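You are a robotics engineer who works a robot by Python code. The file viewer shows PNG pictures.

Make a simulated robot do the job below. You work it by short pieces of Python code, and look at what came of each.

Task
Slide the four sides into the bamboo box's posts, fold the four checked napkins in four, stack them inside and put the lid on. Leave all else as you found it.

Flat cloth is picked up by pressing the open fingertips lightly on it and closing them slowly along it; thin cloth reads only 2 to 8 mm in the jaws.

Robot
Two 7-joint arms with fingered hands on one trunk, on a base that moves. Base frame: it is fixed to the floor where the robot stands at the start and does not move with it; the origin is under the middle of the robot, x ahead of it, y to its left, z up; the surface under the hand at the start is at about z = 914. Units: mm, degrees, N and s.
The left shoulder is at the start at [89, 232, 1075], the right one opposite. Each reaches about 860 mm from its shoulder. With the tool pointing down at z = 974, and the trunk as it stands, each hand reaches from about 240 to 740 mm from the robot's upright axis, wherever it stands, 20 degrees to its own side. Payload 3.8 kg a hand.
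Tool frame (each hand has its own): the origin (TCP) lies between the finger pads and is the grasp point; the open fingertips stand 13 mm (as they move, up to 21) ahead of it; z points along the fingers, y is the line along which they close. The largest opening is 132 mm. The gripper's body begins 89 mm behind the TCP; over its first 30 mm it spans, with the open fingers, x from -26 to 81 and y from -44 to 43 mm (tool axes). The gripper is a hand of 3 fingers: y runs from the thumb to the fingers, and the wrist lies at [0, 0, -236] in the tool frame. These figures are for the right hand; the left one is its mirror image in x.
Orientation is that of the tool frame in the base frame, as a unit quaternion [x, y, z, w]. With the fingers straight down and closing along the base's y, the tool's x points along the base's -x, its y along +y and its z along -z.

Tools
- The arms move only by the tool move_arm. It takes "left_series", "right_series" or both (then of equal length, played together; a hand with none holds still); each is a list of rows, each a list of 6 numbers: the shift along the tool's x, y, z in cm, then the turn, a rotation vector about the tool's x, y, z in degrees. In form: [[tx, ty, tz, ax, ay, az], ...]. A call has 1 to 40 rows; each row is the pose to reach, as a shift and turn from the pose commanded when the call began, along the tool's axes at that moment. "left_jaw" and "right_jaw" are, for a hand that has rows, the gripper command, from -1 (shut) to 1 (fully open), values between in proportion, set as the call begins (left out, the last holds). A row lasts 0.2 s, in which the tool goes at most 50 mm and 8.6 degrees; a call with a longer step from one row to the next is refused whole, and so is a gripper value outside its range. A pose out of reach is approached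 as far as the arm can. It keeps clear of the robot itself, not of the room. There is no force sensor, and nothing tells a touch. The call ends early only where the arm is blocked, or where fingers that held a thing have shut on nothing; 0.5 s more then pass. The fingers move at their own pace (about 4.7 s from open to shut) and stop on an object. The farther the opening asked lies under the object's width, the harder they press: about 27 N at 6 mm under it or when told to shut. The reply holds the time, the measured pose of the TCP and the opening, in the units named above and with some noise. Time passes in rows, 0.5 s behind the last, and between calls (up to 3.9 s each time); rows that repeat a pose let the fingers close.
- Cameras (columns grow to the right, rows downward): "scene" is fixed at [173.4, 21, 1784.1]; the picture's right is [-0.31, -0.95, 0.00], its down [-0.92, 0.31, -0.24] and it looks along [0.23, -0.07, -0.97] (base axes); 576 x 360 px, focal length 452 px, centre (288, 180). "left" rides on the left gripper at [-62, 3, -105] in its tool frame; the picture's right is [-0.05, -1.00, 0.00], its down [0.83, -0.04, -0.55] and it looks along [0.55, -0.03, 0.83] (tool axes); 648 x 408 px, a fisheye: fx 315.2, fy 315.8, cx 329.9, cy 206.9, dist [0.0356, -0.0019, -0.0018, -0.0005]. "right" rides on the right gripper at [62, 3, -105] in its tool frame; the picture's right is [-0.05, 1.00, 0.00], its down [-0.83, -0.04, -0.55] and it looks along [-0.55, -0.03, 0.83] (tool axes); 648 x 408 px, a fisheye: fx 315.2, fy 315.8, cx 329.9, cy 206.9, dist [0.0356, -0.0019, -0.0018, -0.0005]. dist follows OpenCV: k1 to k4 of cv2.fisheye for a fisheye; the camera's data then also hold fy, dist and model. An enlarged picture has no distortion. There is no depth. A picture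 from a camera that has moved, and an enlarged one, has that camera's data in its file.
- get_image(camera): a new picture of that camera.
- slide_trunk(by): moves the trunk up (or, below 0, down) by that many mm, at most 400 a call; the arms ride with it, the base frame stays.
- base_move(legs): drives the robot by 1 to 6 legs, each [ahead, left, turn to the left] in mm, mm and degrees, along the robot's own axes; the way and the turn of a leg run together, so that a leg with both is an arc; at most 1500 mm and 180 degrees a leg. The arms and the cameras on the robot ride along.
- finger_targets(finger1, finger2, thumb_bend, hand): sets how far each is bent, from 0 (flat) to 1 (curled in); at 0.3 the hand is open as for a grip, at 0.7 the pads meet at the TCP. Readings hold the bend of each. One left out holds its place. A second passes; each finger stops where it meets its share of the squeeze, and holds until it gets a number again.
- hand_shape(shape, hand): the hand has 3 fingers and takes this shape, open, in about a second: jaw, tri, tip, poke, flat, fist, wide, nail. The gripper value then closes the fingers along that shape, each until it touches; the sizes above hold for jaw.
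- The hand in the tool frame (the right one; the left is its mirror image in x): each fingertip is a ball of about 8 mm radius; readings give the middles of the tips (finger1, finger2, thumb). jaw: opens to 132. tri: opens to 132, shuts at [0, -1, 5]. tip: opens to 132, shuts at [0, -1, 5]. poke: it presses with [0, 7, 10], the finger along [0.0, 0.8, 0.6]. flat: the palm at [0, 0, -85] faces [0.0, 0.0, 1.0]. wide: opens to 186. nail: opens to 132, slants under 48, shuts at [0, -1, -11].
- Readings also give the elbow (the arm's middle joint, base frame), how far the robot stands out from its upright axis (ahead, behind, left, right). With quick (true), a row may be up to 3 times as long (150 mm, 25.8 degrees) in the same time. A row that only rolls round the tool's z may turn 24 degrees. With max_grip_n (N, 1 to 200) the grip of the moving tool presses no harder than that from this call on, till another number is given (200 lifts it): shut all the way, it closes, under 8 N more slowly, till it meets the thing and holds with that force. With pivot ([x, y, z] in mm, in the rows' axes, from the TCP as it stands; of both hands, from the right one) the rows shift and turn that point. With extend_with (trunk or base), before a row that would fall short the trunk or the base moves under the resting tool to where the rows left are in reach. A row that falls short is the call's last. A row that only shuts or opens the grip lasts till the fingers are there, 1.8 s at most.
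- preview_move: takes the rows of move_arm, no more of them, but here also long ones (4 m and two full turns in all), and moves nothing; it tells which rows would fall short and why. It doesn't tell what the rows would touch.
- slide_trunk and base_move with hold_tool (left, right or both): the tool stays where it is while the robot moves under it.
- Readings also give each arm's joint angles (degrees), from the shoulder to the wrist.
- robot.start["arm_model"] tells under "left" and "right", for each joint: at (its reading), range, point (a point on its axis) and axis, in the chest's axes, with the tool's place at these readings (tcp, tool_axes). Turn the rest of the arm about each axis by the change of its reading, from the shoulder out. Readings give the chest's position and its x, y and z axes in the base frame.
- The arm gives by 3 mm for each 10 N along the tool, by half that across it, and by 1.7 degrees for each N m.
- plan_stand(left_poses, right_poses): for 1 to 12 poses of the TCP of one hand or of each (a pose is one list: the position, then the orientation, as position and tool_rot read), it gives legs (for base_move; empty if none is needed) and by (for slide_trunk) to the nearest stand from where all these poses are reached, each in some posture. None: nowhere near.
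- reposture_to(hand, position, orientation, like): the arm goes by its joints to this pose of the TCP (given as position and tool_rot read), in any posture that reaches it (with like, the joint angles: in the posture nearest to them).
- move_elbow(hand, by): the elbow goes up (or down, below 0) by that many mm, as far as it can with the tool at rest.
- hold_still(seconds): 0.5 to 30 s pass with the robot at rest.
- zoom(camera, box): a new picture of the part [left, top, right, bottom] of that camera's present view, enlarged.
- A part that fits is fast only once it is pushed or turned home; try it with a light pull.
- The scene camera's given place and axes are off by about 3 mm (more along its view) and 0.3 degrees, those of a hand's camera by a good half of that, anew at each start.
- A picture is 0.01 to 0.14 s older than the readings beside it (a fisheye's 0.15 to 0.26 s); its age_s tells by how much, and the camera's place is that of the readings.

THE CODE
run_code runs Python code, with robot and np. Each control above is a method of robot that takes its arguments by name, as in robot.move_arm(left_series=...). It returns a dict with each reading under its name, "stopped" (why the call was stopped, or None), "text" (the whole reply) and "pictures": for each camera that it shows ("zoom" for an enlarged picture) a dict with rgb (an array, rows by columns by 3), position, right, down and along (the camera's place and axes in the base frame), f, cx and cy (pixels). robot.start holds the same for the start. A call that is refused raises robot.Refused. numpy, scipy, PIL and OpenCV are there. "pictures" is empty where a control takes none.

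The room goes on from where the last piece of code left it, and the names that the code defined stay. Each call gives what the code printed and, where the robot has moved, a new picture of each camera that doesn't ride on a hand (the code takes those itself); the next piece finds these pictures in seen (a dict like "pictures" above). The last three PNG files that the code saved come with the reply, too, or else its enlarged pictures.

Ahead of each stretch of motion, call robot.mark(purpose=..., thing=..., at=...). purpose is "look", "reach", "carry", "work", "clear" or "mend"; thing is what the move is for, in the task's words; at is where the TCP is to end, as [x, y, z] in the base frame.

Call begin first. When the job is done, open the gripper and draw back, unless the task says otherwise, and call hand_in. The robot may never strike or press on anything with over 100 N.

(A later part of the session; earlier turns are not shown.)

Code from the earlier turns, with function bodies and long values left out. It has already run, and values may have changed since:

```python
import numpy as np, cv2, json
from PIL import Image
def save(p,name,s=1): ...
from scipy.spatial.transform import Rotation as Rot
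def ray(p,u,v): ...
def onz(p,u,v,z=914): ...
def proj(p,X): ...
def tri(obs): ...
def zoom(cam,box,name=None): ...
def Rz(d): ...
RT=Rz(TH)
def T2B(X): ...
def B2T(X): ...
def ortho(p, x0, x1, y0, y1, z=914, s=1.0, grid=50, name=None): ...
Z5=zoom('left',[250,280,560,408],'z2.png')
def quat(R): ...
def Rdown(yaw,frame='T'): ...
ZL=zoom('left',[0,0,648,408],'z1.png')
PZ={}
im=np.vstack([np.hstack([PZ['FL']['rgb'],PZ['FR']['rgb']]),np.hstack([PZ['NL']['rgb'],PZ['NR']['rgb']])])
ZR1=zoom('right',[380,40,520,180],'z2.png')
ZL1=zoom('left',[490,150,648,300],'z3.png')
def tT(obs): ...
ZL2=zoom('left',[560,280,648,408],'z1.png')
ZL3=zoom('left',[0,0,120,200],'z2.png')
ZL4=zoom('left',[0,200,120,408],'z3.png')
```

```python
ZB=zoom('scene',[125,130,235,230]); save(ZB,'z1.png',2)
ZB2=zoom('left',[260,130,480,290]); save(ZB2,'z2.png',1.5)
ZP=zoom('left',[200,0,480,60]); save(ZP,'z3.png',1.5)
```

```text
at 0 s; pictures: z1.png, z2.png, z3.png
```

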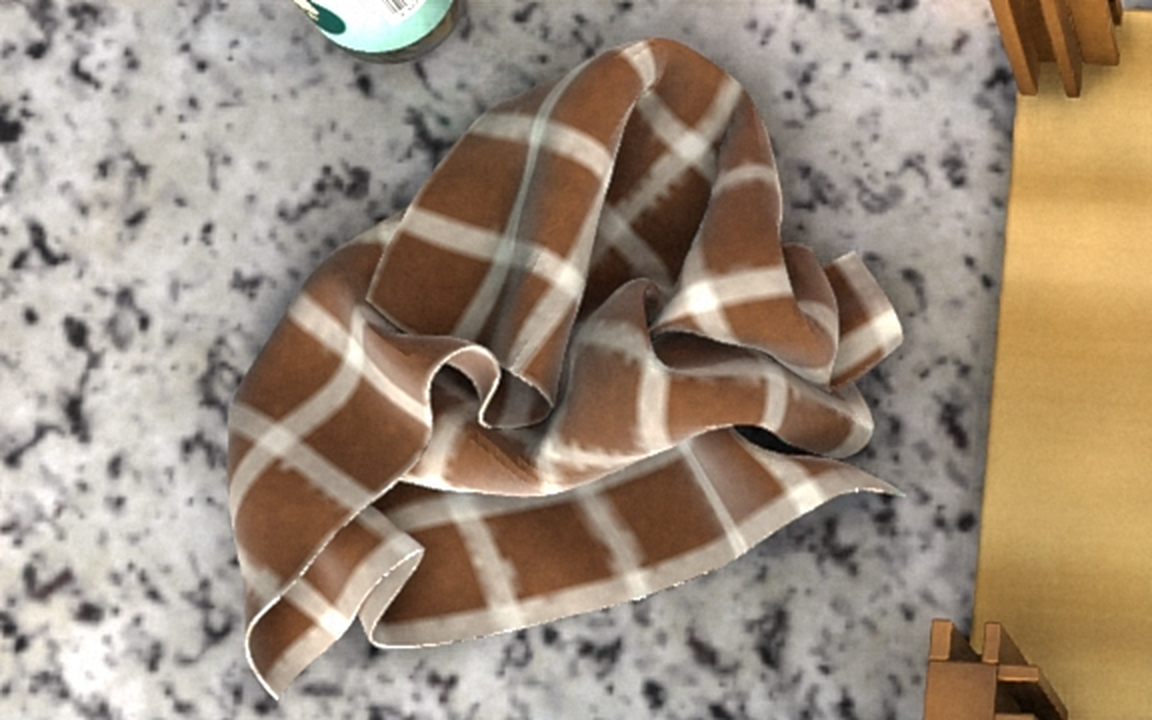

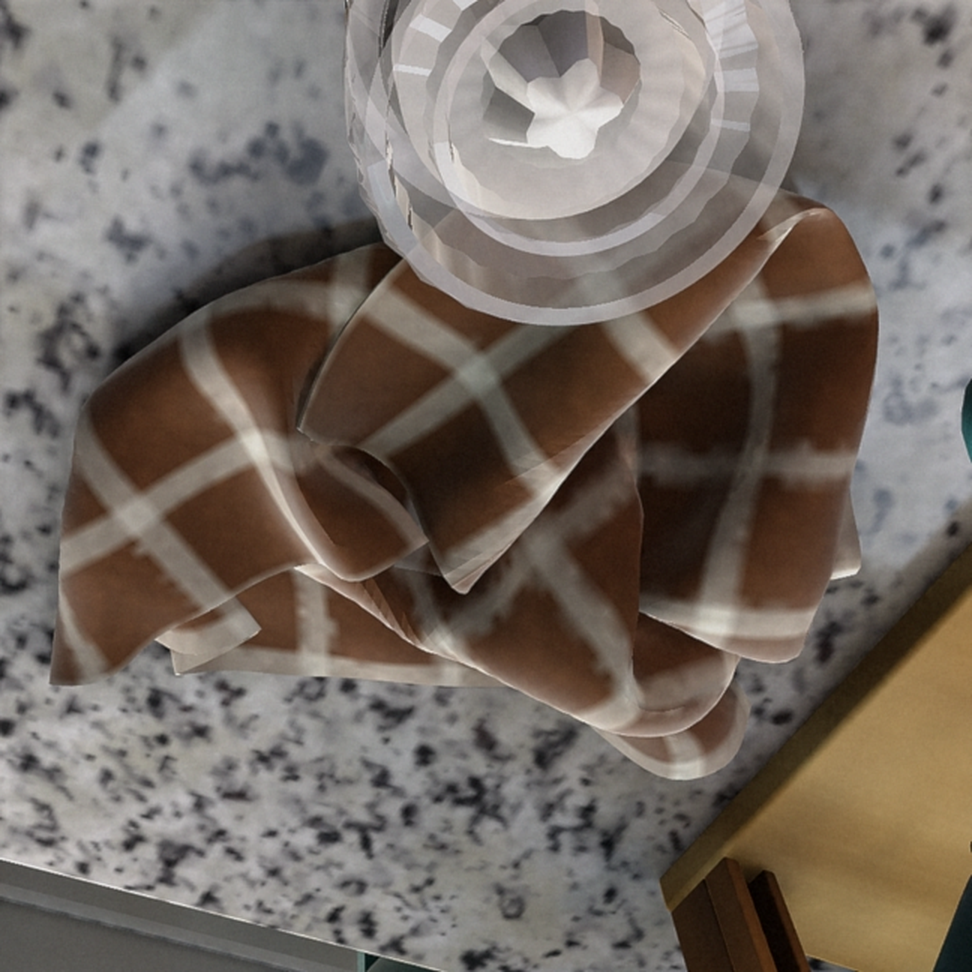

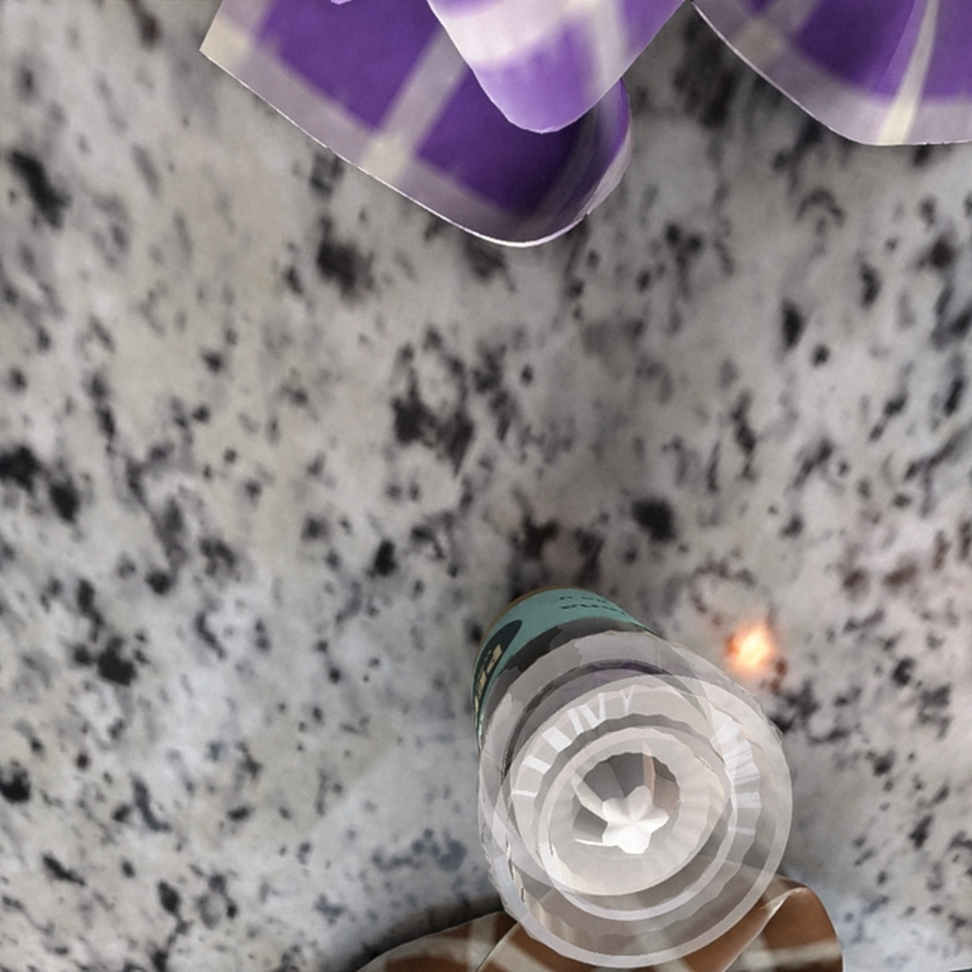

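```python
from scipy.optimize import least_squares
AM=robot.start['arm_model']
def fk_chest(h,q,pts=False):
    m=AM[h]; R=np.eye(3); t=np.zeros(3); J=[]
    for i in range(7):
        a=np.array(m['axis'][i]);a=a/np.linalg.norm(a);p=np.array(m['point'][i])
        J.append((R@p+t,R@a))
        Ri=Rot.from_rotvec(a*np.radians(q[i]-m['at'][i])).as_matrix()
        t=R@(p-Ri@p)+t; R=R@Ri
    X=R@np.array(m['tcp'])+t; RR=R@np.array(m['tool_axes']).T
    return (X,RR,J) if pts else (X,RR)
ST=dict(robot.start)
def chest(st=None):
    st=st or ST
    return np.array(st['chest position'],float),np.array(st['chest axes'],float).T
def fk(h,q,ch=None):
    c,Rc=ch or chest(); X,R=fk_chest(h,q); return c+Rc@X,Rc@R
for h in ('left','right'):
    X,R=fk(h,ST[h+'_joint angles']); print(X,ST[h+'_position'],quat(R))
def ik(h,X,R,q0,ch=None,w=0.02,margin=4,iters=60):
    c,Rc=ch or chest(); Xc=Rc.T@(np.asarray(X,float)-c); RRc=Rc.T@R
    rg=np.array(AM[h]['range']); lo=rg[:,0]+margin; hi=rg[:,1]-margin
    q=np.clip(np.array(q0,float),lo,hi)
    for it in range(iters):
        x,r,J=fk_chest(h,q,True)
        e=np.r_[Xc-x,200*Rot.from_matrix(RRc@r.T).as_rotvec()]
        if np.linalg.norm(e)<0.3: break
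        Jm=np.array([np.r_[np.cross(a,x-p),200*a] for p,a in J]).T*np.pi/180
        free=np.ones(7,bool)
        for k in range(3):
            Jf=Jm*free
            dq=Jf.T@np.linalg.solve(Jf@Jf.T+0.05*np.eye(6),e)
            bad=((q<=lo+1e-6)&(dq<0))|((q>=hi-1e-6)&(dq>0))
            if not bad.any(): break
            free&=~bad
        mx=np.abs(dq).max()
        if mx>12: dq*=12/mx
        q=np.clip(q+dq,lo,hi)
    return q,np.linalg.norm(e)
for h in ('left','right'):
    X,R,J=fk_chest(h,np.zeros(7),True); print(h,X,[p for p,a in J],[a for p,a in J])
print(robot.preview_move(left_series=[[-20,0,-10,0,0,0]])['text'])
```

```text
[ 542.2  207.9 1056.5] [541.9, 208.8, 1055.9] [ 0.  1. -0. -0.]
[ 428.  -227.9 1028.9] [427.9, -227.8, 1028.8] [0. 1. 0. 0.]
left [  20.   242.8 -856.3] [array([ 20. , 173.9,   0. ]), array([ 20. , 242.9,   0. ]), array([ 20. , 242.9, -96.7]), array([  49.5,  242.8, -322.4]), array([  20. ,  242.9, -417.6]), array([  19.9,  242.9, -620. ]), array([  20. ,  242.9, -675. ])] [array([ 0. , -1. , -0.3]), array([ 1., -0., -0.]), array([0., 0., 1.]), array([-0., -1.,  0.]), array([0., 0., 1.]), array([ 0., -1.,  0.]), array([0., 0., 1.])]
right [  20.  -242.9 -856.5] [array([  20. , -173.9,    0. ]), array([  20. , -242.9,   -0. ]), array([  20. , -243. ,  -96.8]), array([  49.6, -243. , -322.5]), array([  20.1, -243. , -417.7]), array([  20.1, -243. , -620.2]), array([  20.1, -242.9, -675.1])] [array([ 0. , -1. ,  0.3]), array([-1.,  0.,  0.]), array([-0., -0., -1.]), array([-0., -1., -0.]), array([-0.,  0., -1.]), array([ 0., -1., -0.]), array([-0.,  0., -1.])]
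left hand would fall short: row 1 (row 1: the arm is stretched; short by 105.0 mm and 0.0 degrees; no clear posture reaches the last pose from here; it does with the base 200.0 mm ahead and 0.0 to the left; with extend_with the robot looks for a place from which the rows are in reach)
left fingertips at the last pose, as now bent (base frame): [[754.0, 282.0, 1150.0], [730.0, 282.0, 1150.0], [742.0, 133.0, 1152.0]]
at 0 s; pictures: scene
```

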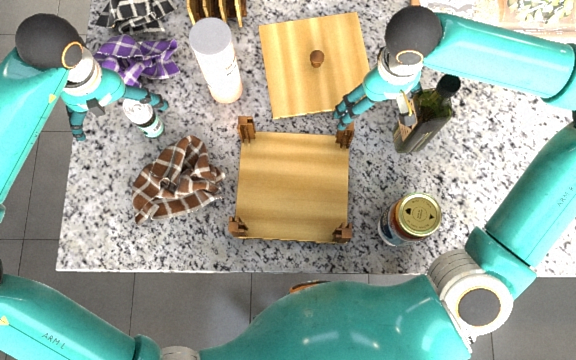

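```python
from scipy.spatial.transform import Slerp
HANDS=('left','right')
CMD={}
LOG=[]
def upd(r):
    for k,v in r.items():
        if k not in('pictures','text','stopped'): ST[k]=v
    return r
def meas(h): return B2T(ST[h+'_position']), RT.T@Rot.from_quat(ST[h+'_tool_rot']).as_matrix()
def sync(hs=HANDS):
    for h in hs: CMD[h]=meas(h)
sync()
R0=np.diag([-1.,1,-1])
def Rx(d): return Rot.from_euler('x',d,degrees=True).as_matrix()
def Ry(d): return Rot.from_euler('y',d,degrees=True).as_matrix()
def ORI(yaw=0,pitch=0,roll=0):
    # counter frame. yaw about up; pitch>0: fingers point toward the yaw heading; roll>0: fingers point to its left
    return Rz(yaw)@Ry(-pitch)@Rx(roll)@R0
def ang(Ra,Rb): return np.degrees(np.linalg.norm(Rot.from_matrix(Ra.T@Rb).as_rotvec()))
def plan(keys,v=40,w=7.5,blend=1.5,start=None):
    hs=[h for h in HANDS if any(h in k for k in keys)]
    cur={h:(start or CMD)[h] for h in hs}; ts=[0.]; seq={h:[cur[h]] for h in hs}
    for k in keys:
        n=k.get('n',0.05)
        for h in hs:
            X,R=k.get(h,cur[h]); X=cur[h][0] if X is None else np.array(X,float); R=cur[h][1] if R is None else R
            n=max(n,np.linalg.norm(X-cur[h][0])/k.get('v',v),ang(R,cur[h][1])/k.get('w',w))
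            cur[h]=(X,R); seq[h].append(cur[h])
        ts.append(ts[-1]+n)
    T=ts[-1]; N=int(np.ceil(T+blend-1e-6)); out={}
    for h in hs:
        Xs=np.array([s[0] for s in seq[h]]); sl=Slerp(ts,Rot.from_matrix(np.array([s[1] for s in seq[h]])))
        rows=[]
        for i in range(1,N+1):
            t=i*(T+blend)/N
            tt=np.clip(t-np.linspace(0,blend,9),0,T)
            rows.append((np.array([np.interp(tt,ts,Xs[:,j]).mean() for j in range(3)]),sl(tt).mean().as_matrix()))
        out[h]=rows
    return out
def torows(poses,base):
    X0,Rb=base
    return [[float(x) for x in np.r_[Rb.T@(X-X0)/10,np.degrees(Rot.from_matrix(Rb.T@R).as_rotvec())]] for X,R in poses]
def prev(keys,**kw):
    pl=plan(keys,**kw); n=len(next(iter(pl.values())))
    idx=np.unique(np.round(np.linspace(0,n-1,min(n,40))).astype(int))
    r=robot.preview_move(**{h+'_series':torows([pl[h][i] for i in idx],CMD[h]) for h in pl})
    print(n,'rows:',' | '.join(l for l in r['text'].split('\n') if 'fingertips' not in l)); return pl
def jaw(gap): return float(np.clip(gap/66.-1,-1,1))
def show(hs=HANDS):
    for h in hs:
        X,R=meas(h)
        print(h,'T',X,'err',X-CMD[h][0],'aerr %.1f'%ang(R,CMD[h][1]),'gap',ST[h+'_finger_gap'],'q',np.round(ST[h+'_joint angles']).astype(int),'elb',B2T(ST[h+'_elbow']).round())
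def run(pl,quiet=False,**kw):
    n=len(next(iter(pl.values()))); k=int(np.ceil(n/40)); cuts=np.round(np.linspace(0,n,k+1)).astype(int)
    for a,b in zip(cuts[:-1],cuts[1:]):
        args={h+'_series':torows(pl[h][a:b],CMD[h]) for h in pl}; args.update(kw)
        r=upd(robot.move_arm(**args)); LOG.append(r['text'])
        kw={x:y for x,y in kw.items() if not x.endswith('_jaw')}
        for h in pl: CMD[h]=pl[h][b-1]
        if r['stopped']:
            print('STOPPED',r['stopped']); sync(list(pl)); break
    if not quiet: show(list(pl))
    return r
def go(keys,v=40,w=7.5,blend=1.5,quiet=False,**kw): return run(plan(keys,v,w,blend),quiet,**kw)
def mark(p,t,X): robot.mark(purpose=p,thing=t,at=[float(x) for x in T2B(X)])
def pic(c,name=None,s=2):
    r=robot.get_image(camera=c); upd(r); p=r['pictures'][c]
    if name: save(p,name,s)
    return p
print(robot.get_image(camera='scene').keys())
K1=[dict(left=((450,375,1110),None),right=((495,-55,1090),None),v=25),
    dict(left=((520,350,1200),ORI(5,25)),right=((440,-90,1215),ORI(10,0))),
    dict(left=((660,310,1200),ORI(0,50)),right=((330,-330,1215),ORI(0,0)))]
pl=prev(K1)
for h in HANDS:
    q=ST[h+'_joint angles']
    for X,R in pl[h]:
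        q,e=ik(h,T2B(X),RT@R,q)
    print(h,q,e)
```

```text
dict_keys(['stopped', 'text', 'taken', 'pictures'])
15 rows: right hand would fall short: row 7, 8, 9, 10, 11, 12, 13, 14, 15 (row 7: joint 1, 6 at its end (1 is at the shoulder); short by 5.0 mm and 0.0 degrees; another posture of the arm reaches the last pose; with extend_with the robot looks for a place from which the rows are in reach)
left [149.7  54.5 -90.7  67.5 -84.4  62.1 -59.5] 0.11027925205445546
right [  91.1  143.   -20.8  107.7  142.3 -111.   -49.8] 73.16918128563263
at 0 s; pictures: scene
```

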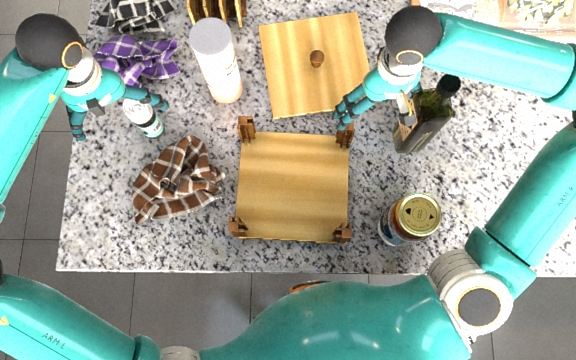

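```python
mark('clear','oil bottle',(495,-55,1220))
go([dict(right=((493,-60,1050),None),v=20),dict(right=((495,-55,1100),None))])
r=upd(robot.slide_trunk(by=120)); print(r['text']); sync()
K1=[dict(left=((520,350,1230),ORI(5,25)),right=((440,-120,1240),ORI(10,10))),
    dict(left=((640,310,1230),ORI(0,50)),right=((380,-330,1250),ORI(0,20)))]
pl=prev(K1)
```

```text
right T [ 495.2  -54.7 1100.3] err [0.2 0.3 0.3] aerr 0.2 gap 132.0 q [ 147   77  -81   99  122 -108  -31] elb [ 411. -322. 1230.]
t: 3.5
left_position: [543.6, 208.4, 1172.6]
left_tool_rot: [0.002, 1.0, -0.003, -0.005]
left_finger_gap: 132.0
left_shape: jaw
left_bend: [0.3, 0.3, 0.3]
left_fingertips: [[-12.1, 74.2, 4.7], [12.0, 74.1, 5.1], [0.2, -75.2, 4.4]]
left_joint angles: [109.9, 52.4, -71.9, 63.6, -76.1, 107.7, -52.3]
left_elbow: [303.9, 360.0, 1313.1]
right_position: [452.7, -211.9, 1217.2]
right_tool_rot: [0.002, 1.0, 0.004, 0.0]
right_finger_gap: 132.0
right_shape: jaw
right_bend: [0.3, 0.3, 0.3]
right_fingertips: [[11.8, 73.8, 5.1], [-12.3, 73.6, 4.3], [-0.9, -74.6, 4.0]]
right_joint angles: [108.1, 62.8, -59.5, 86.0, 109.4, -114.7, -35.9]
right_elbow: [272.0, -411.0, 1319.0]
trunk travel left (down, up): [-479.0, 3.0]
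robot x, y, heading: [-4.4, -2.9, 0.1]
stands out: [630.0, 280.0, 430.0, 480.0]
chest position: [-14.4, -0.2, 1181.6]
chest axes: [[0.9908, 0.0, -0.1353], [0.0, 1.0, 0.0], [0.1353, 0.0, 0.9908]]
11 rows: every row is in reach
at 4 s; pictures: scene
```

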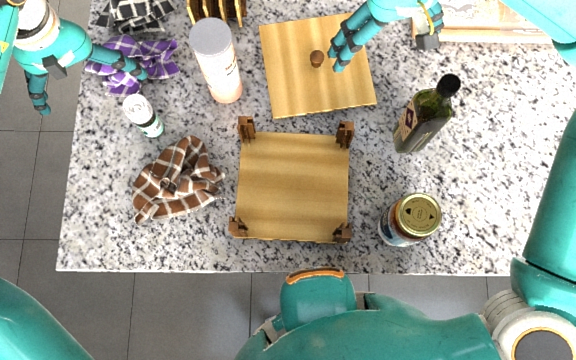

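```python
mark('reach','sides',(640,310,1230))
run(pl)
L1=pic('left','l.png'); R1=pic('right','r.png'); S1=pic('scene')
L1w=zoom('left',[0,0,648,408]); save(L1w,'z1.png',1.6)
R1w=zoom('right',[0,0,648,408])
```

```text
left T [ 637.5  308.9 1233.7] err [-2.5 -1.1  3.7] aerr 0.5 gap 132.0 q [ 109   47  -71   69 -102   60  -57] elb [ 190.  421. 1305.]
right T [ 377.8 -330.7 1252. ] err [-2.2 -0.7  2. ] aerr 0.1 gap 132.0 q [ 109  123  -54  122  117 -110  -42] elb [ 146. -520. 1299.]
at 6 s; pictures: scene, l.png, r.png, z1.png
```

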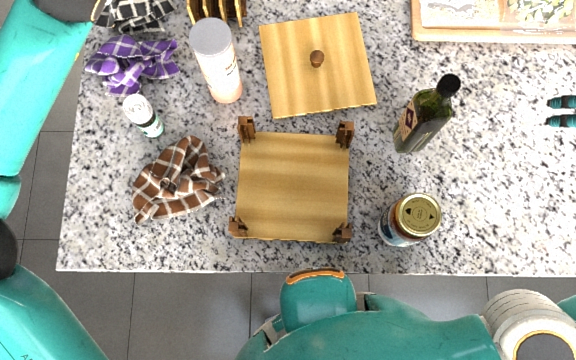

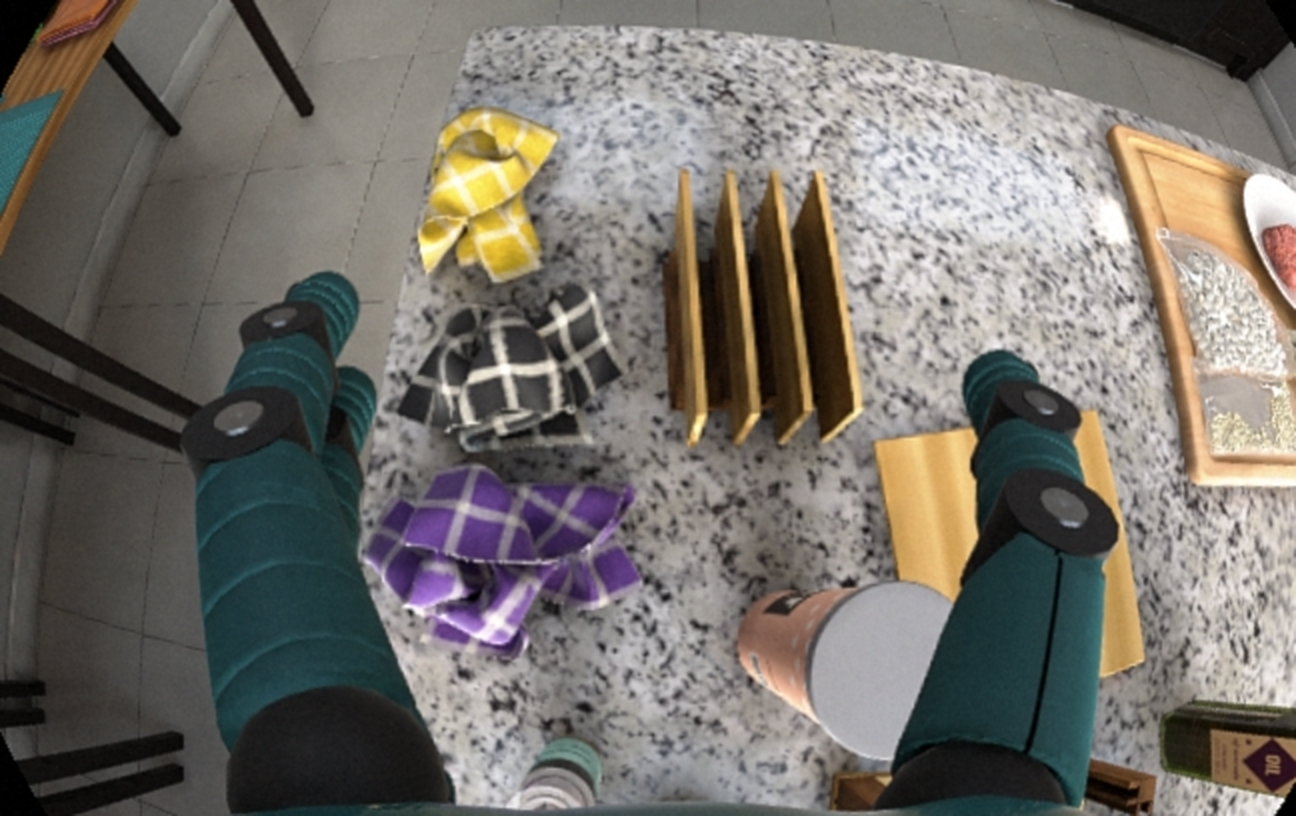

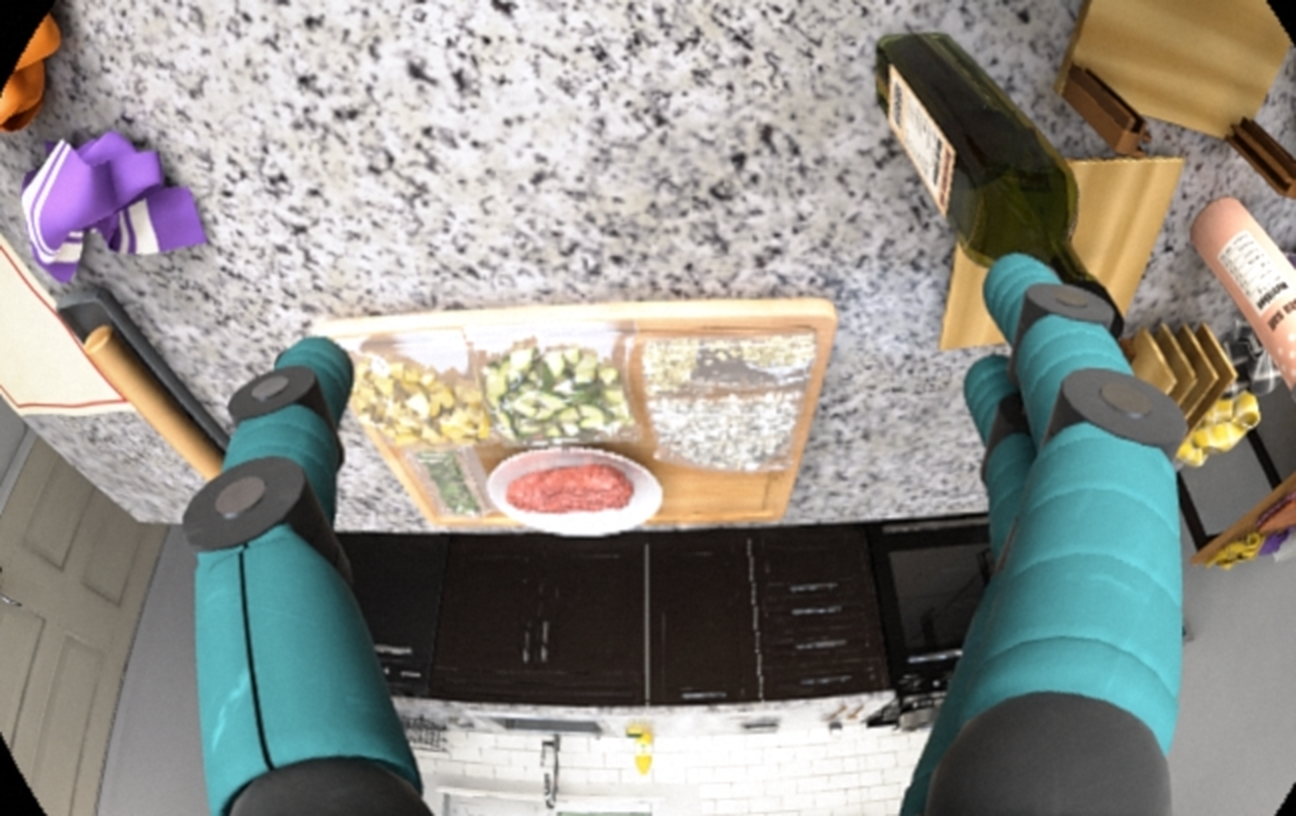

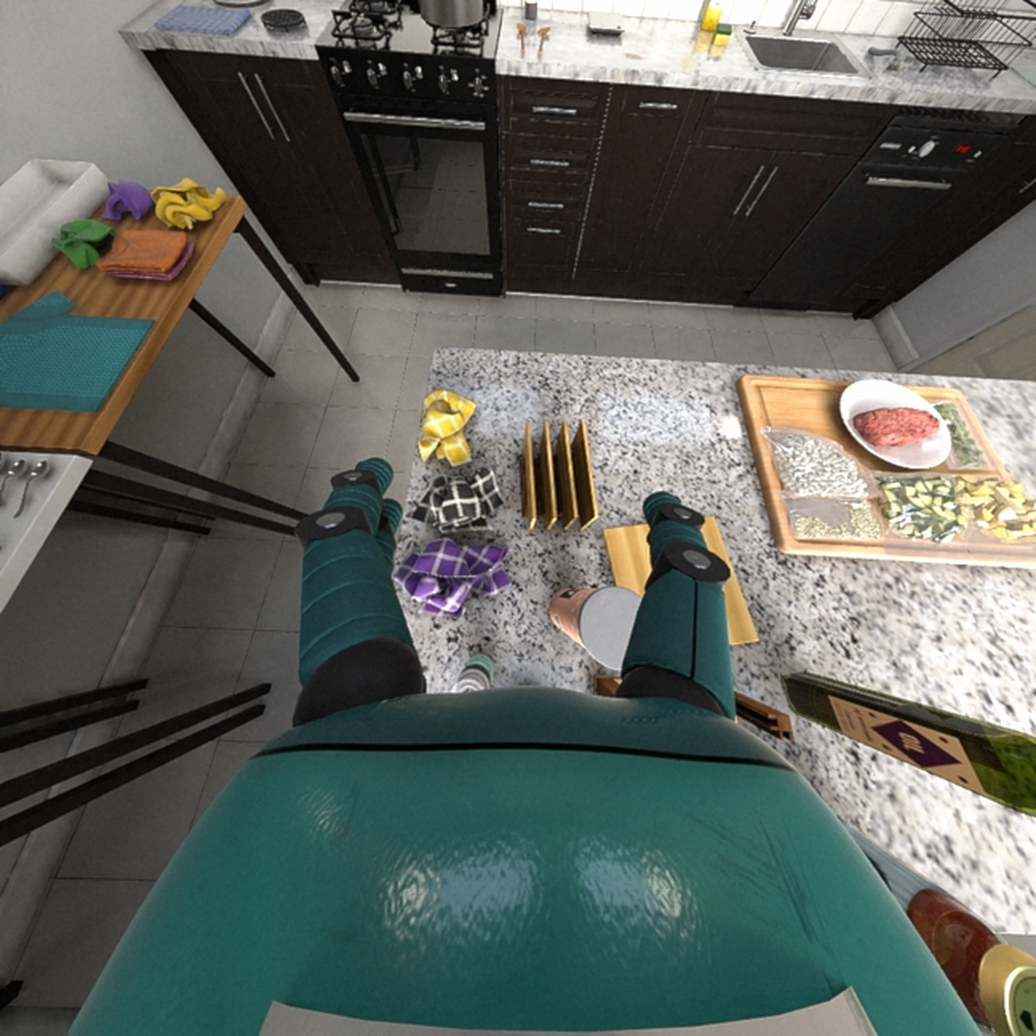

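```python
ortho(L1,350,1300,-400,700,s=1.1,grid=100,name='o1.png')
ortho(R1,100,1200,-1100,200,s=1,grid=100,name='o2.png')
LR=zoom('left',[310,65,450,235]); save(LR,'z1.png',1.6)
print('legs',[B2T(onz(L1,u/2,v/2,0)) for u,v in [(305,113),(175,133),(182,742),(182,775)]])
print('tables',[B2T(onz(L1w,u/1.6,v/1.6,750)) for u,v in [(242,198),(95,455),(0,610)]])
print('kitchen',[B2T(onz(L1w,u/1.6,v/1.6,0)) for u,v in [(310,283),(500,295),(865,318)]])
```

```text
legs [array([1927.2, 1421.9,    0. ]), array([1922.4, 1972.9,    0. ]), array([ 116. , 1404.6,    0. ]), array([  29.1, 1405.6,    0. ])]
tables [array([2050. , 1441.1,  750. ]), array([ 894.1, 1405. ,  750. ]), array([ 515. , 1405.9,  750. ])]
kitchen [array([2842.1, 1974.3,    0. ]), array([2854. ,  487.8,    0. ]), array([ 2879.1, -2557. ,     0. ])]
at 6 s; pictures: o1.png, o2.png, z1.png
```

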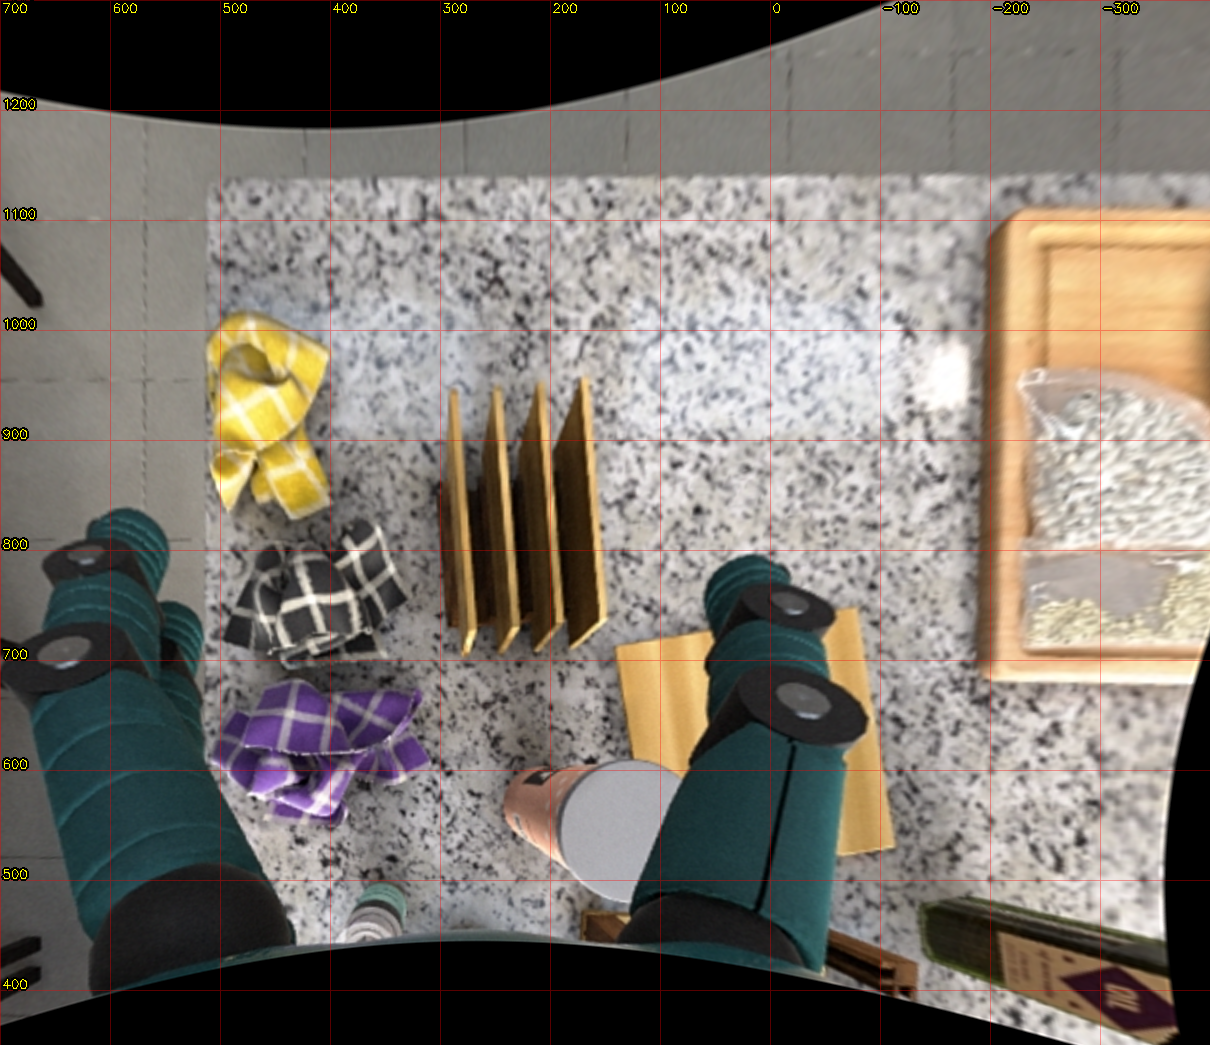

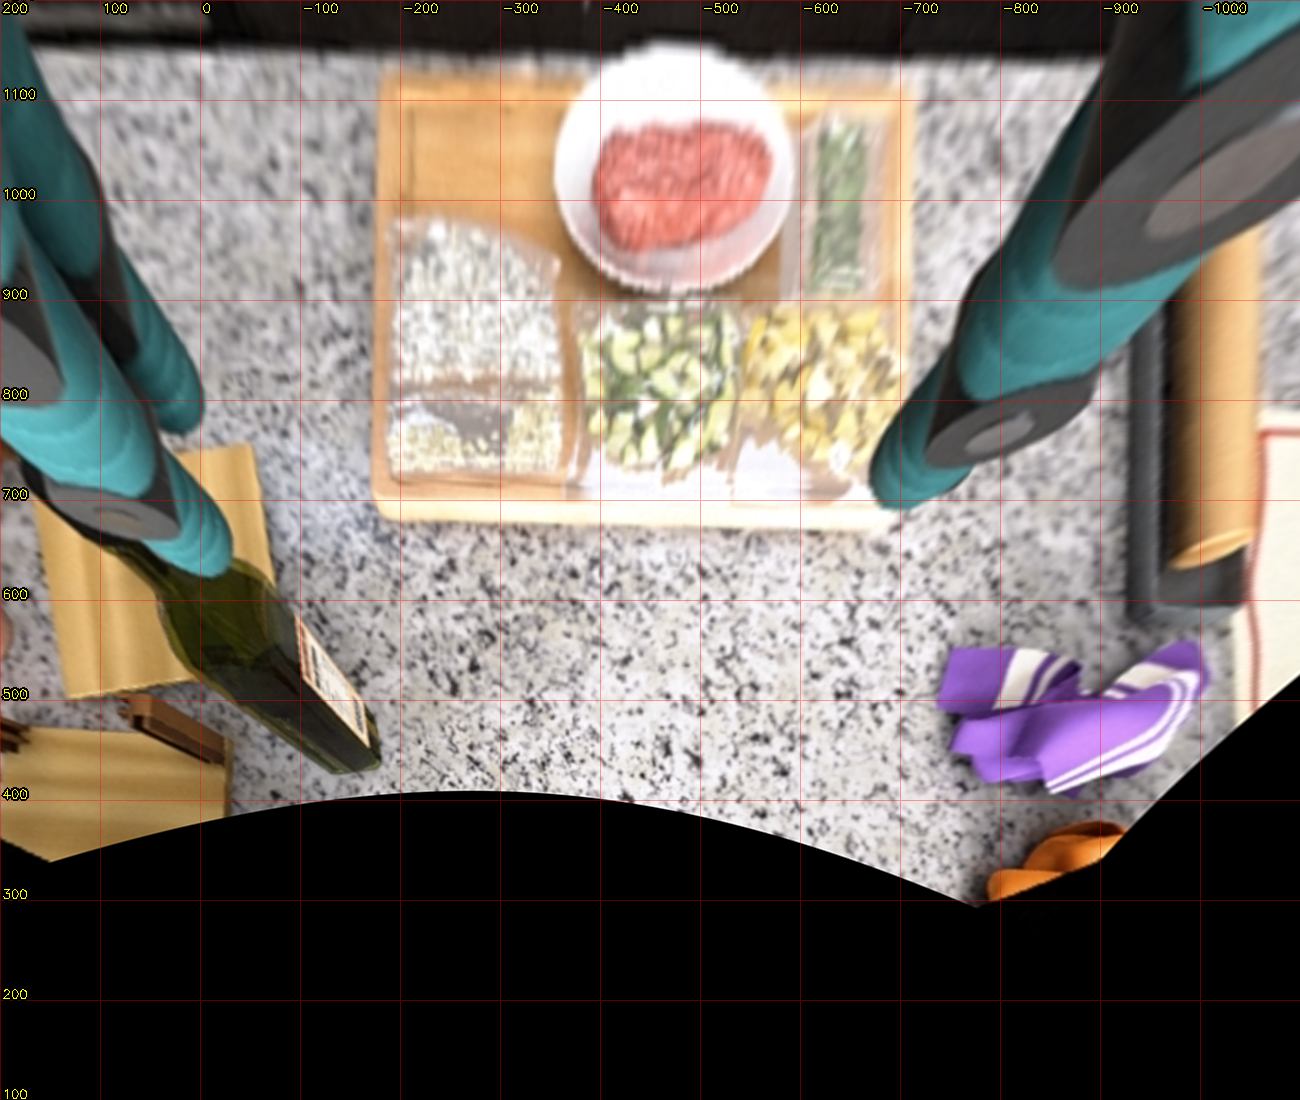

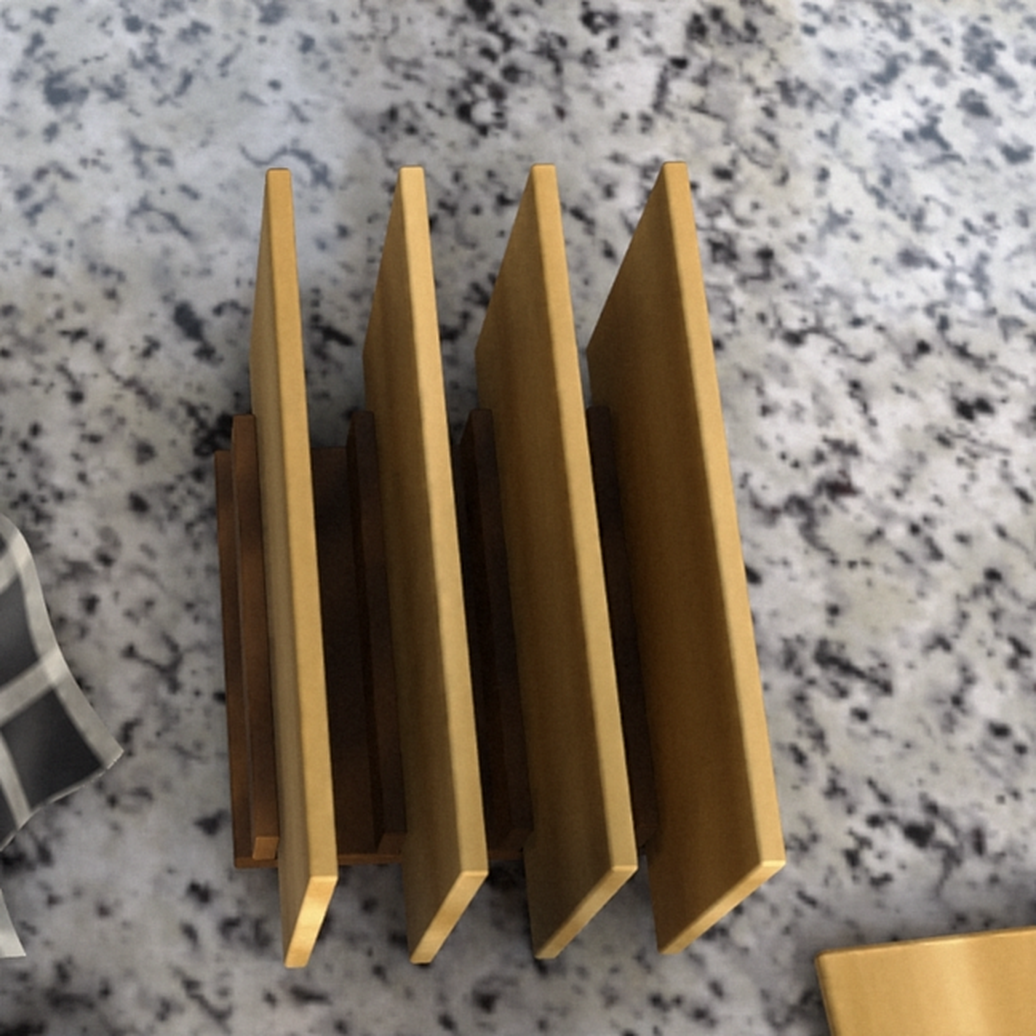

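```python
z=zoom('scene',[230,240,410,360]); save(z,'z1.png',2)
save(R1w,'z2.png',1.5)
save(Z5,'z3.png',1.5)
```

```text
at 6 s; pictures: z1.png, z2.png, z3.png
```

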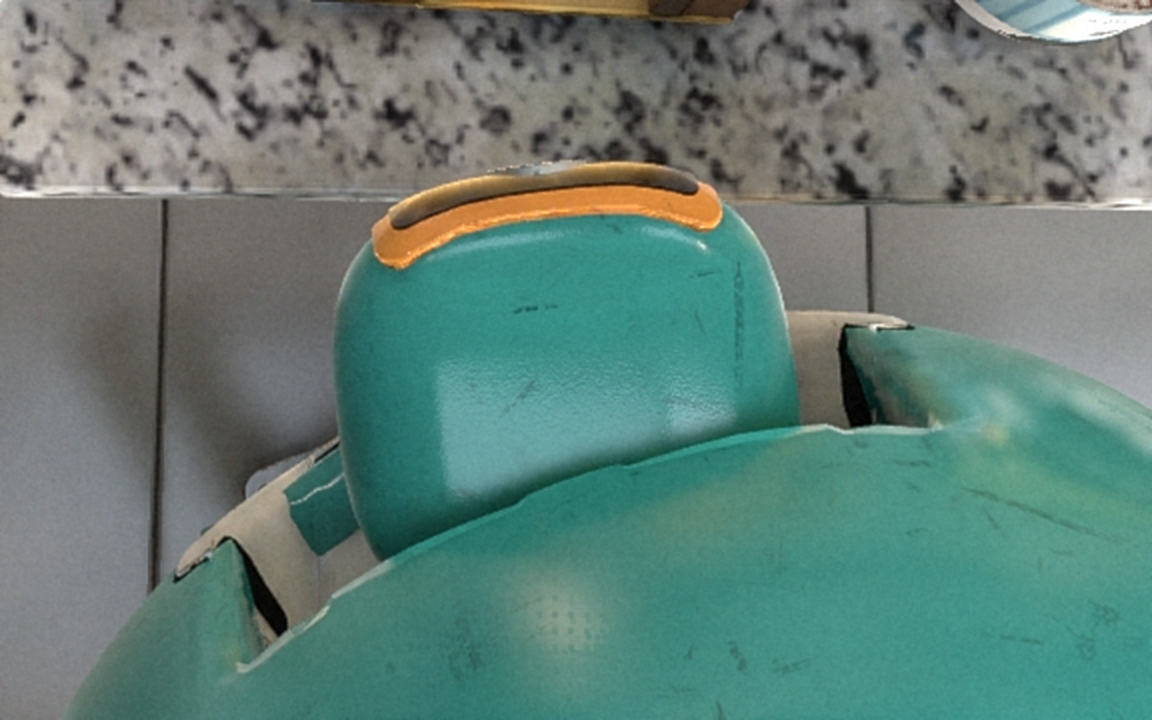

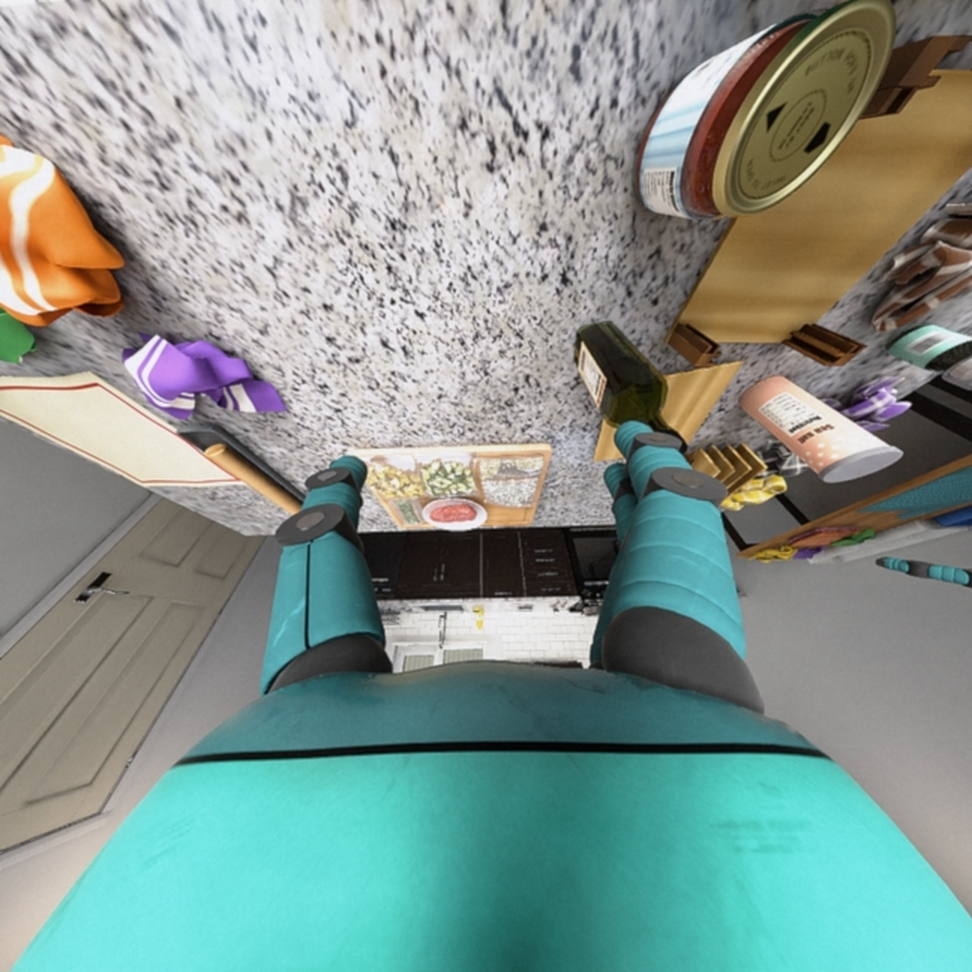

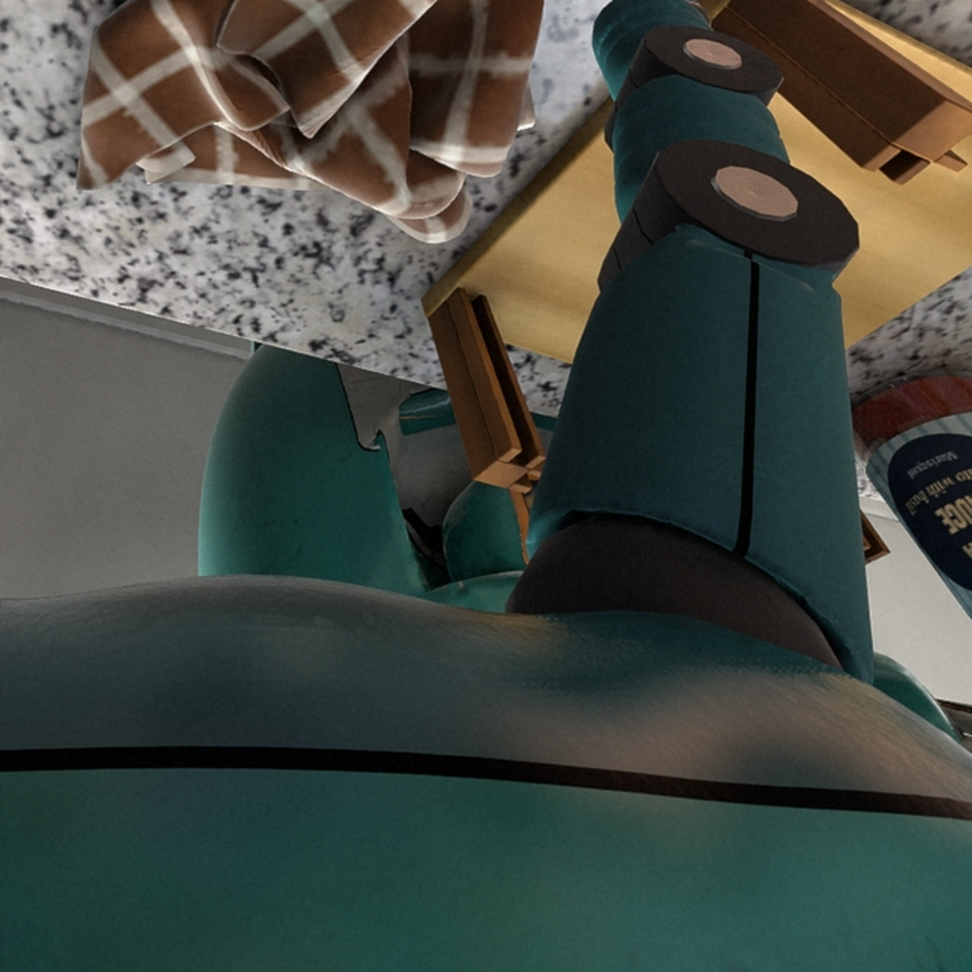

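```python
ortho(S1,-200,400,-700,800,z=100,s=.9,grid=100,name='o1.png')
ZS=zoom('scene',[175,0,265,45]); save(ZS,'z1.png',2)
print(B2T(onz(z,258/2,480/2,0)),onz(z,258/2,480/2,0),onz(z,258/2,480/2,250))
```

```text
[ 49.6 154.2   0. ] [ 96.7 129.9   0. ] [107.5 114.7 250. ]
at 6 s; pictures: o1.png, z1.png
```

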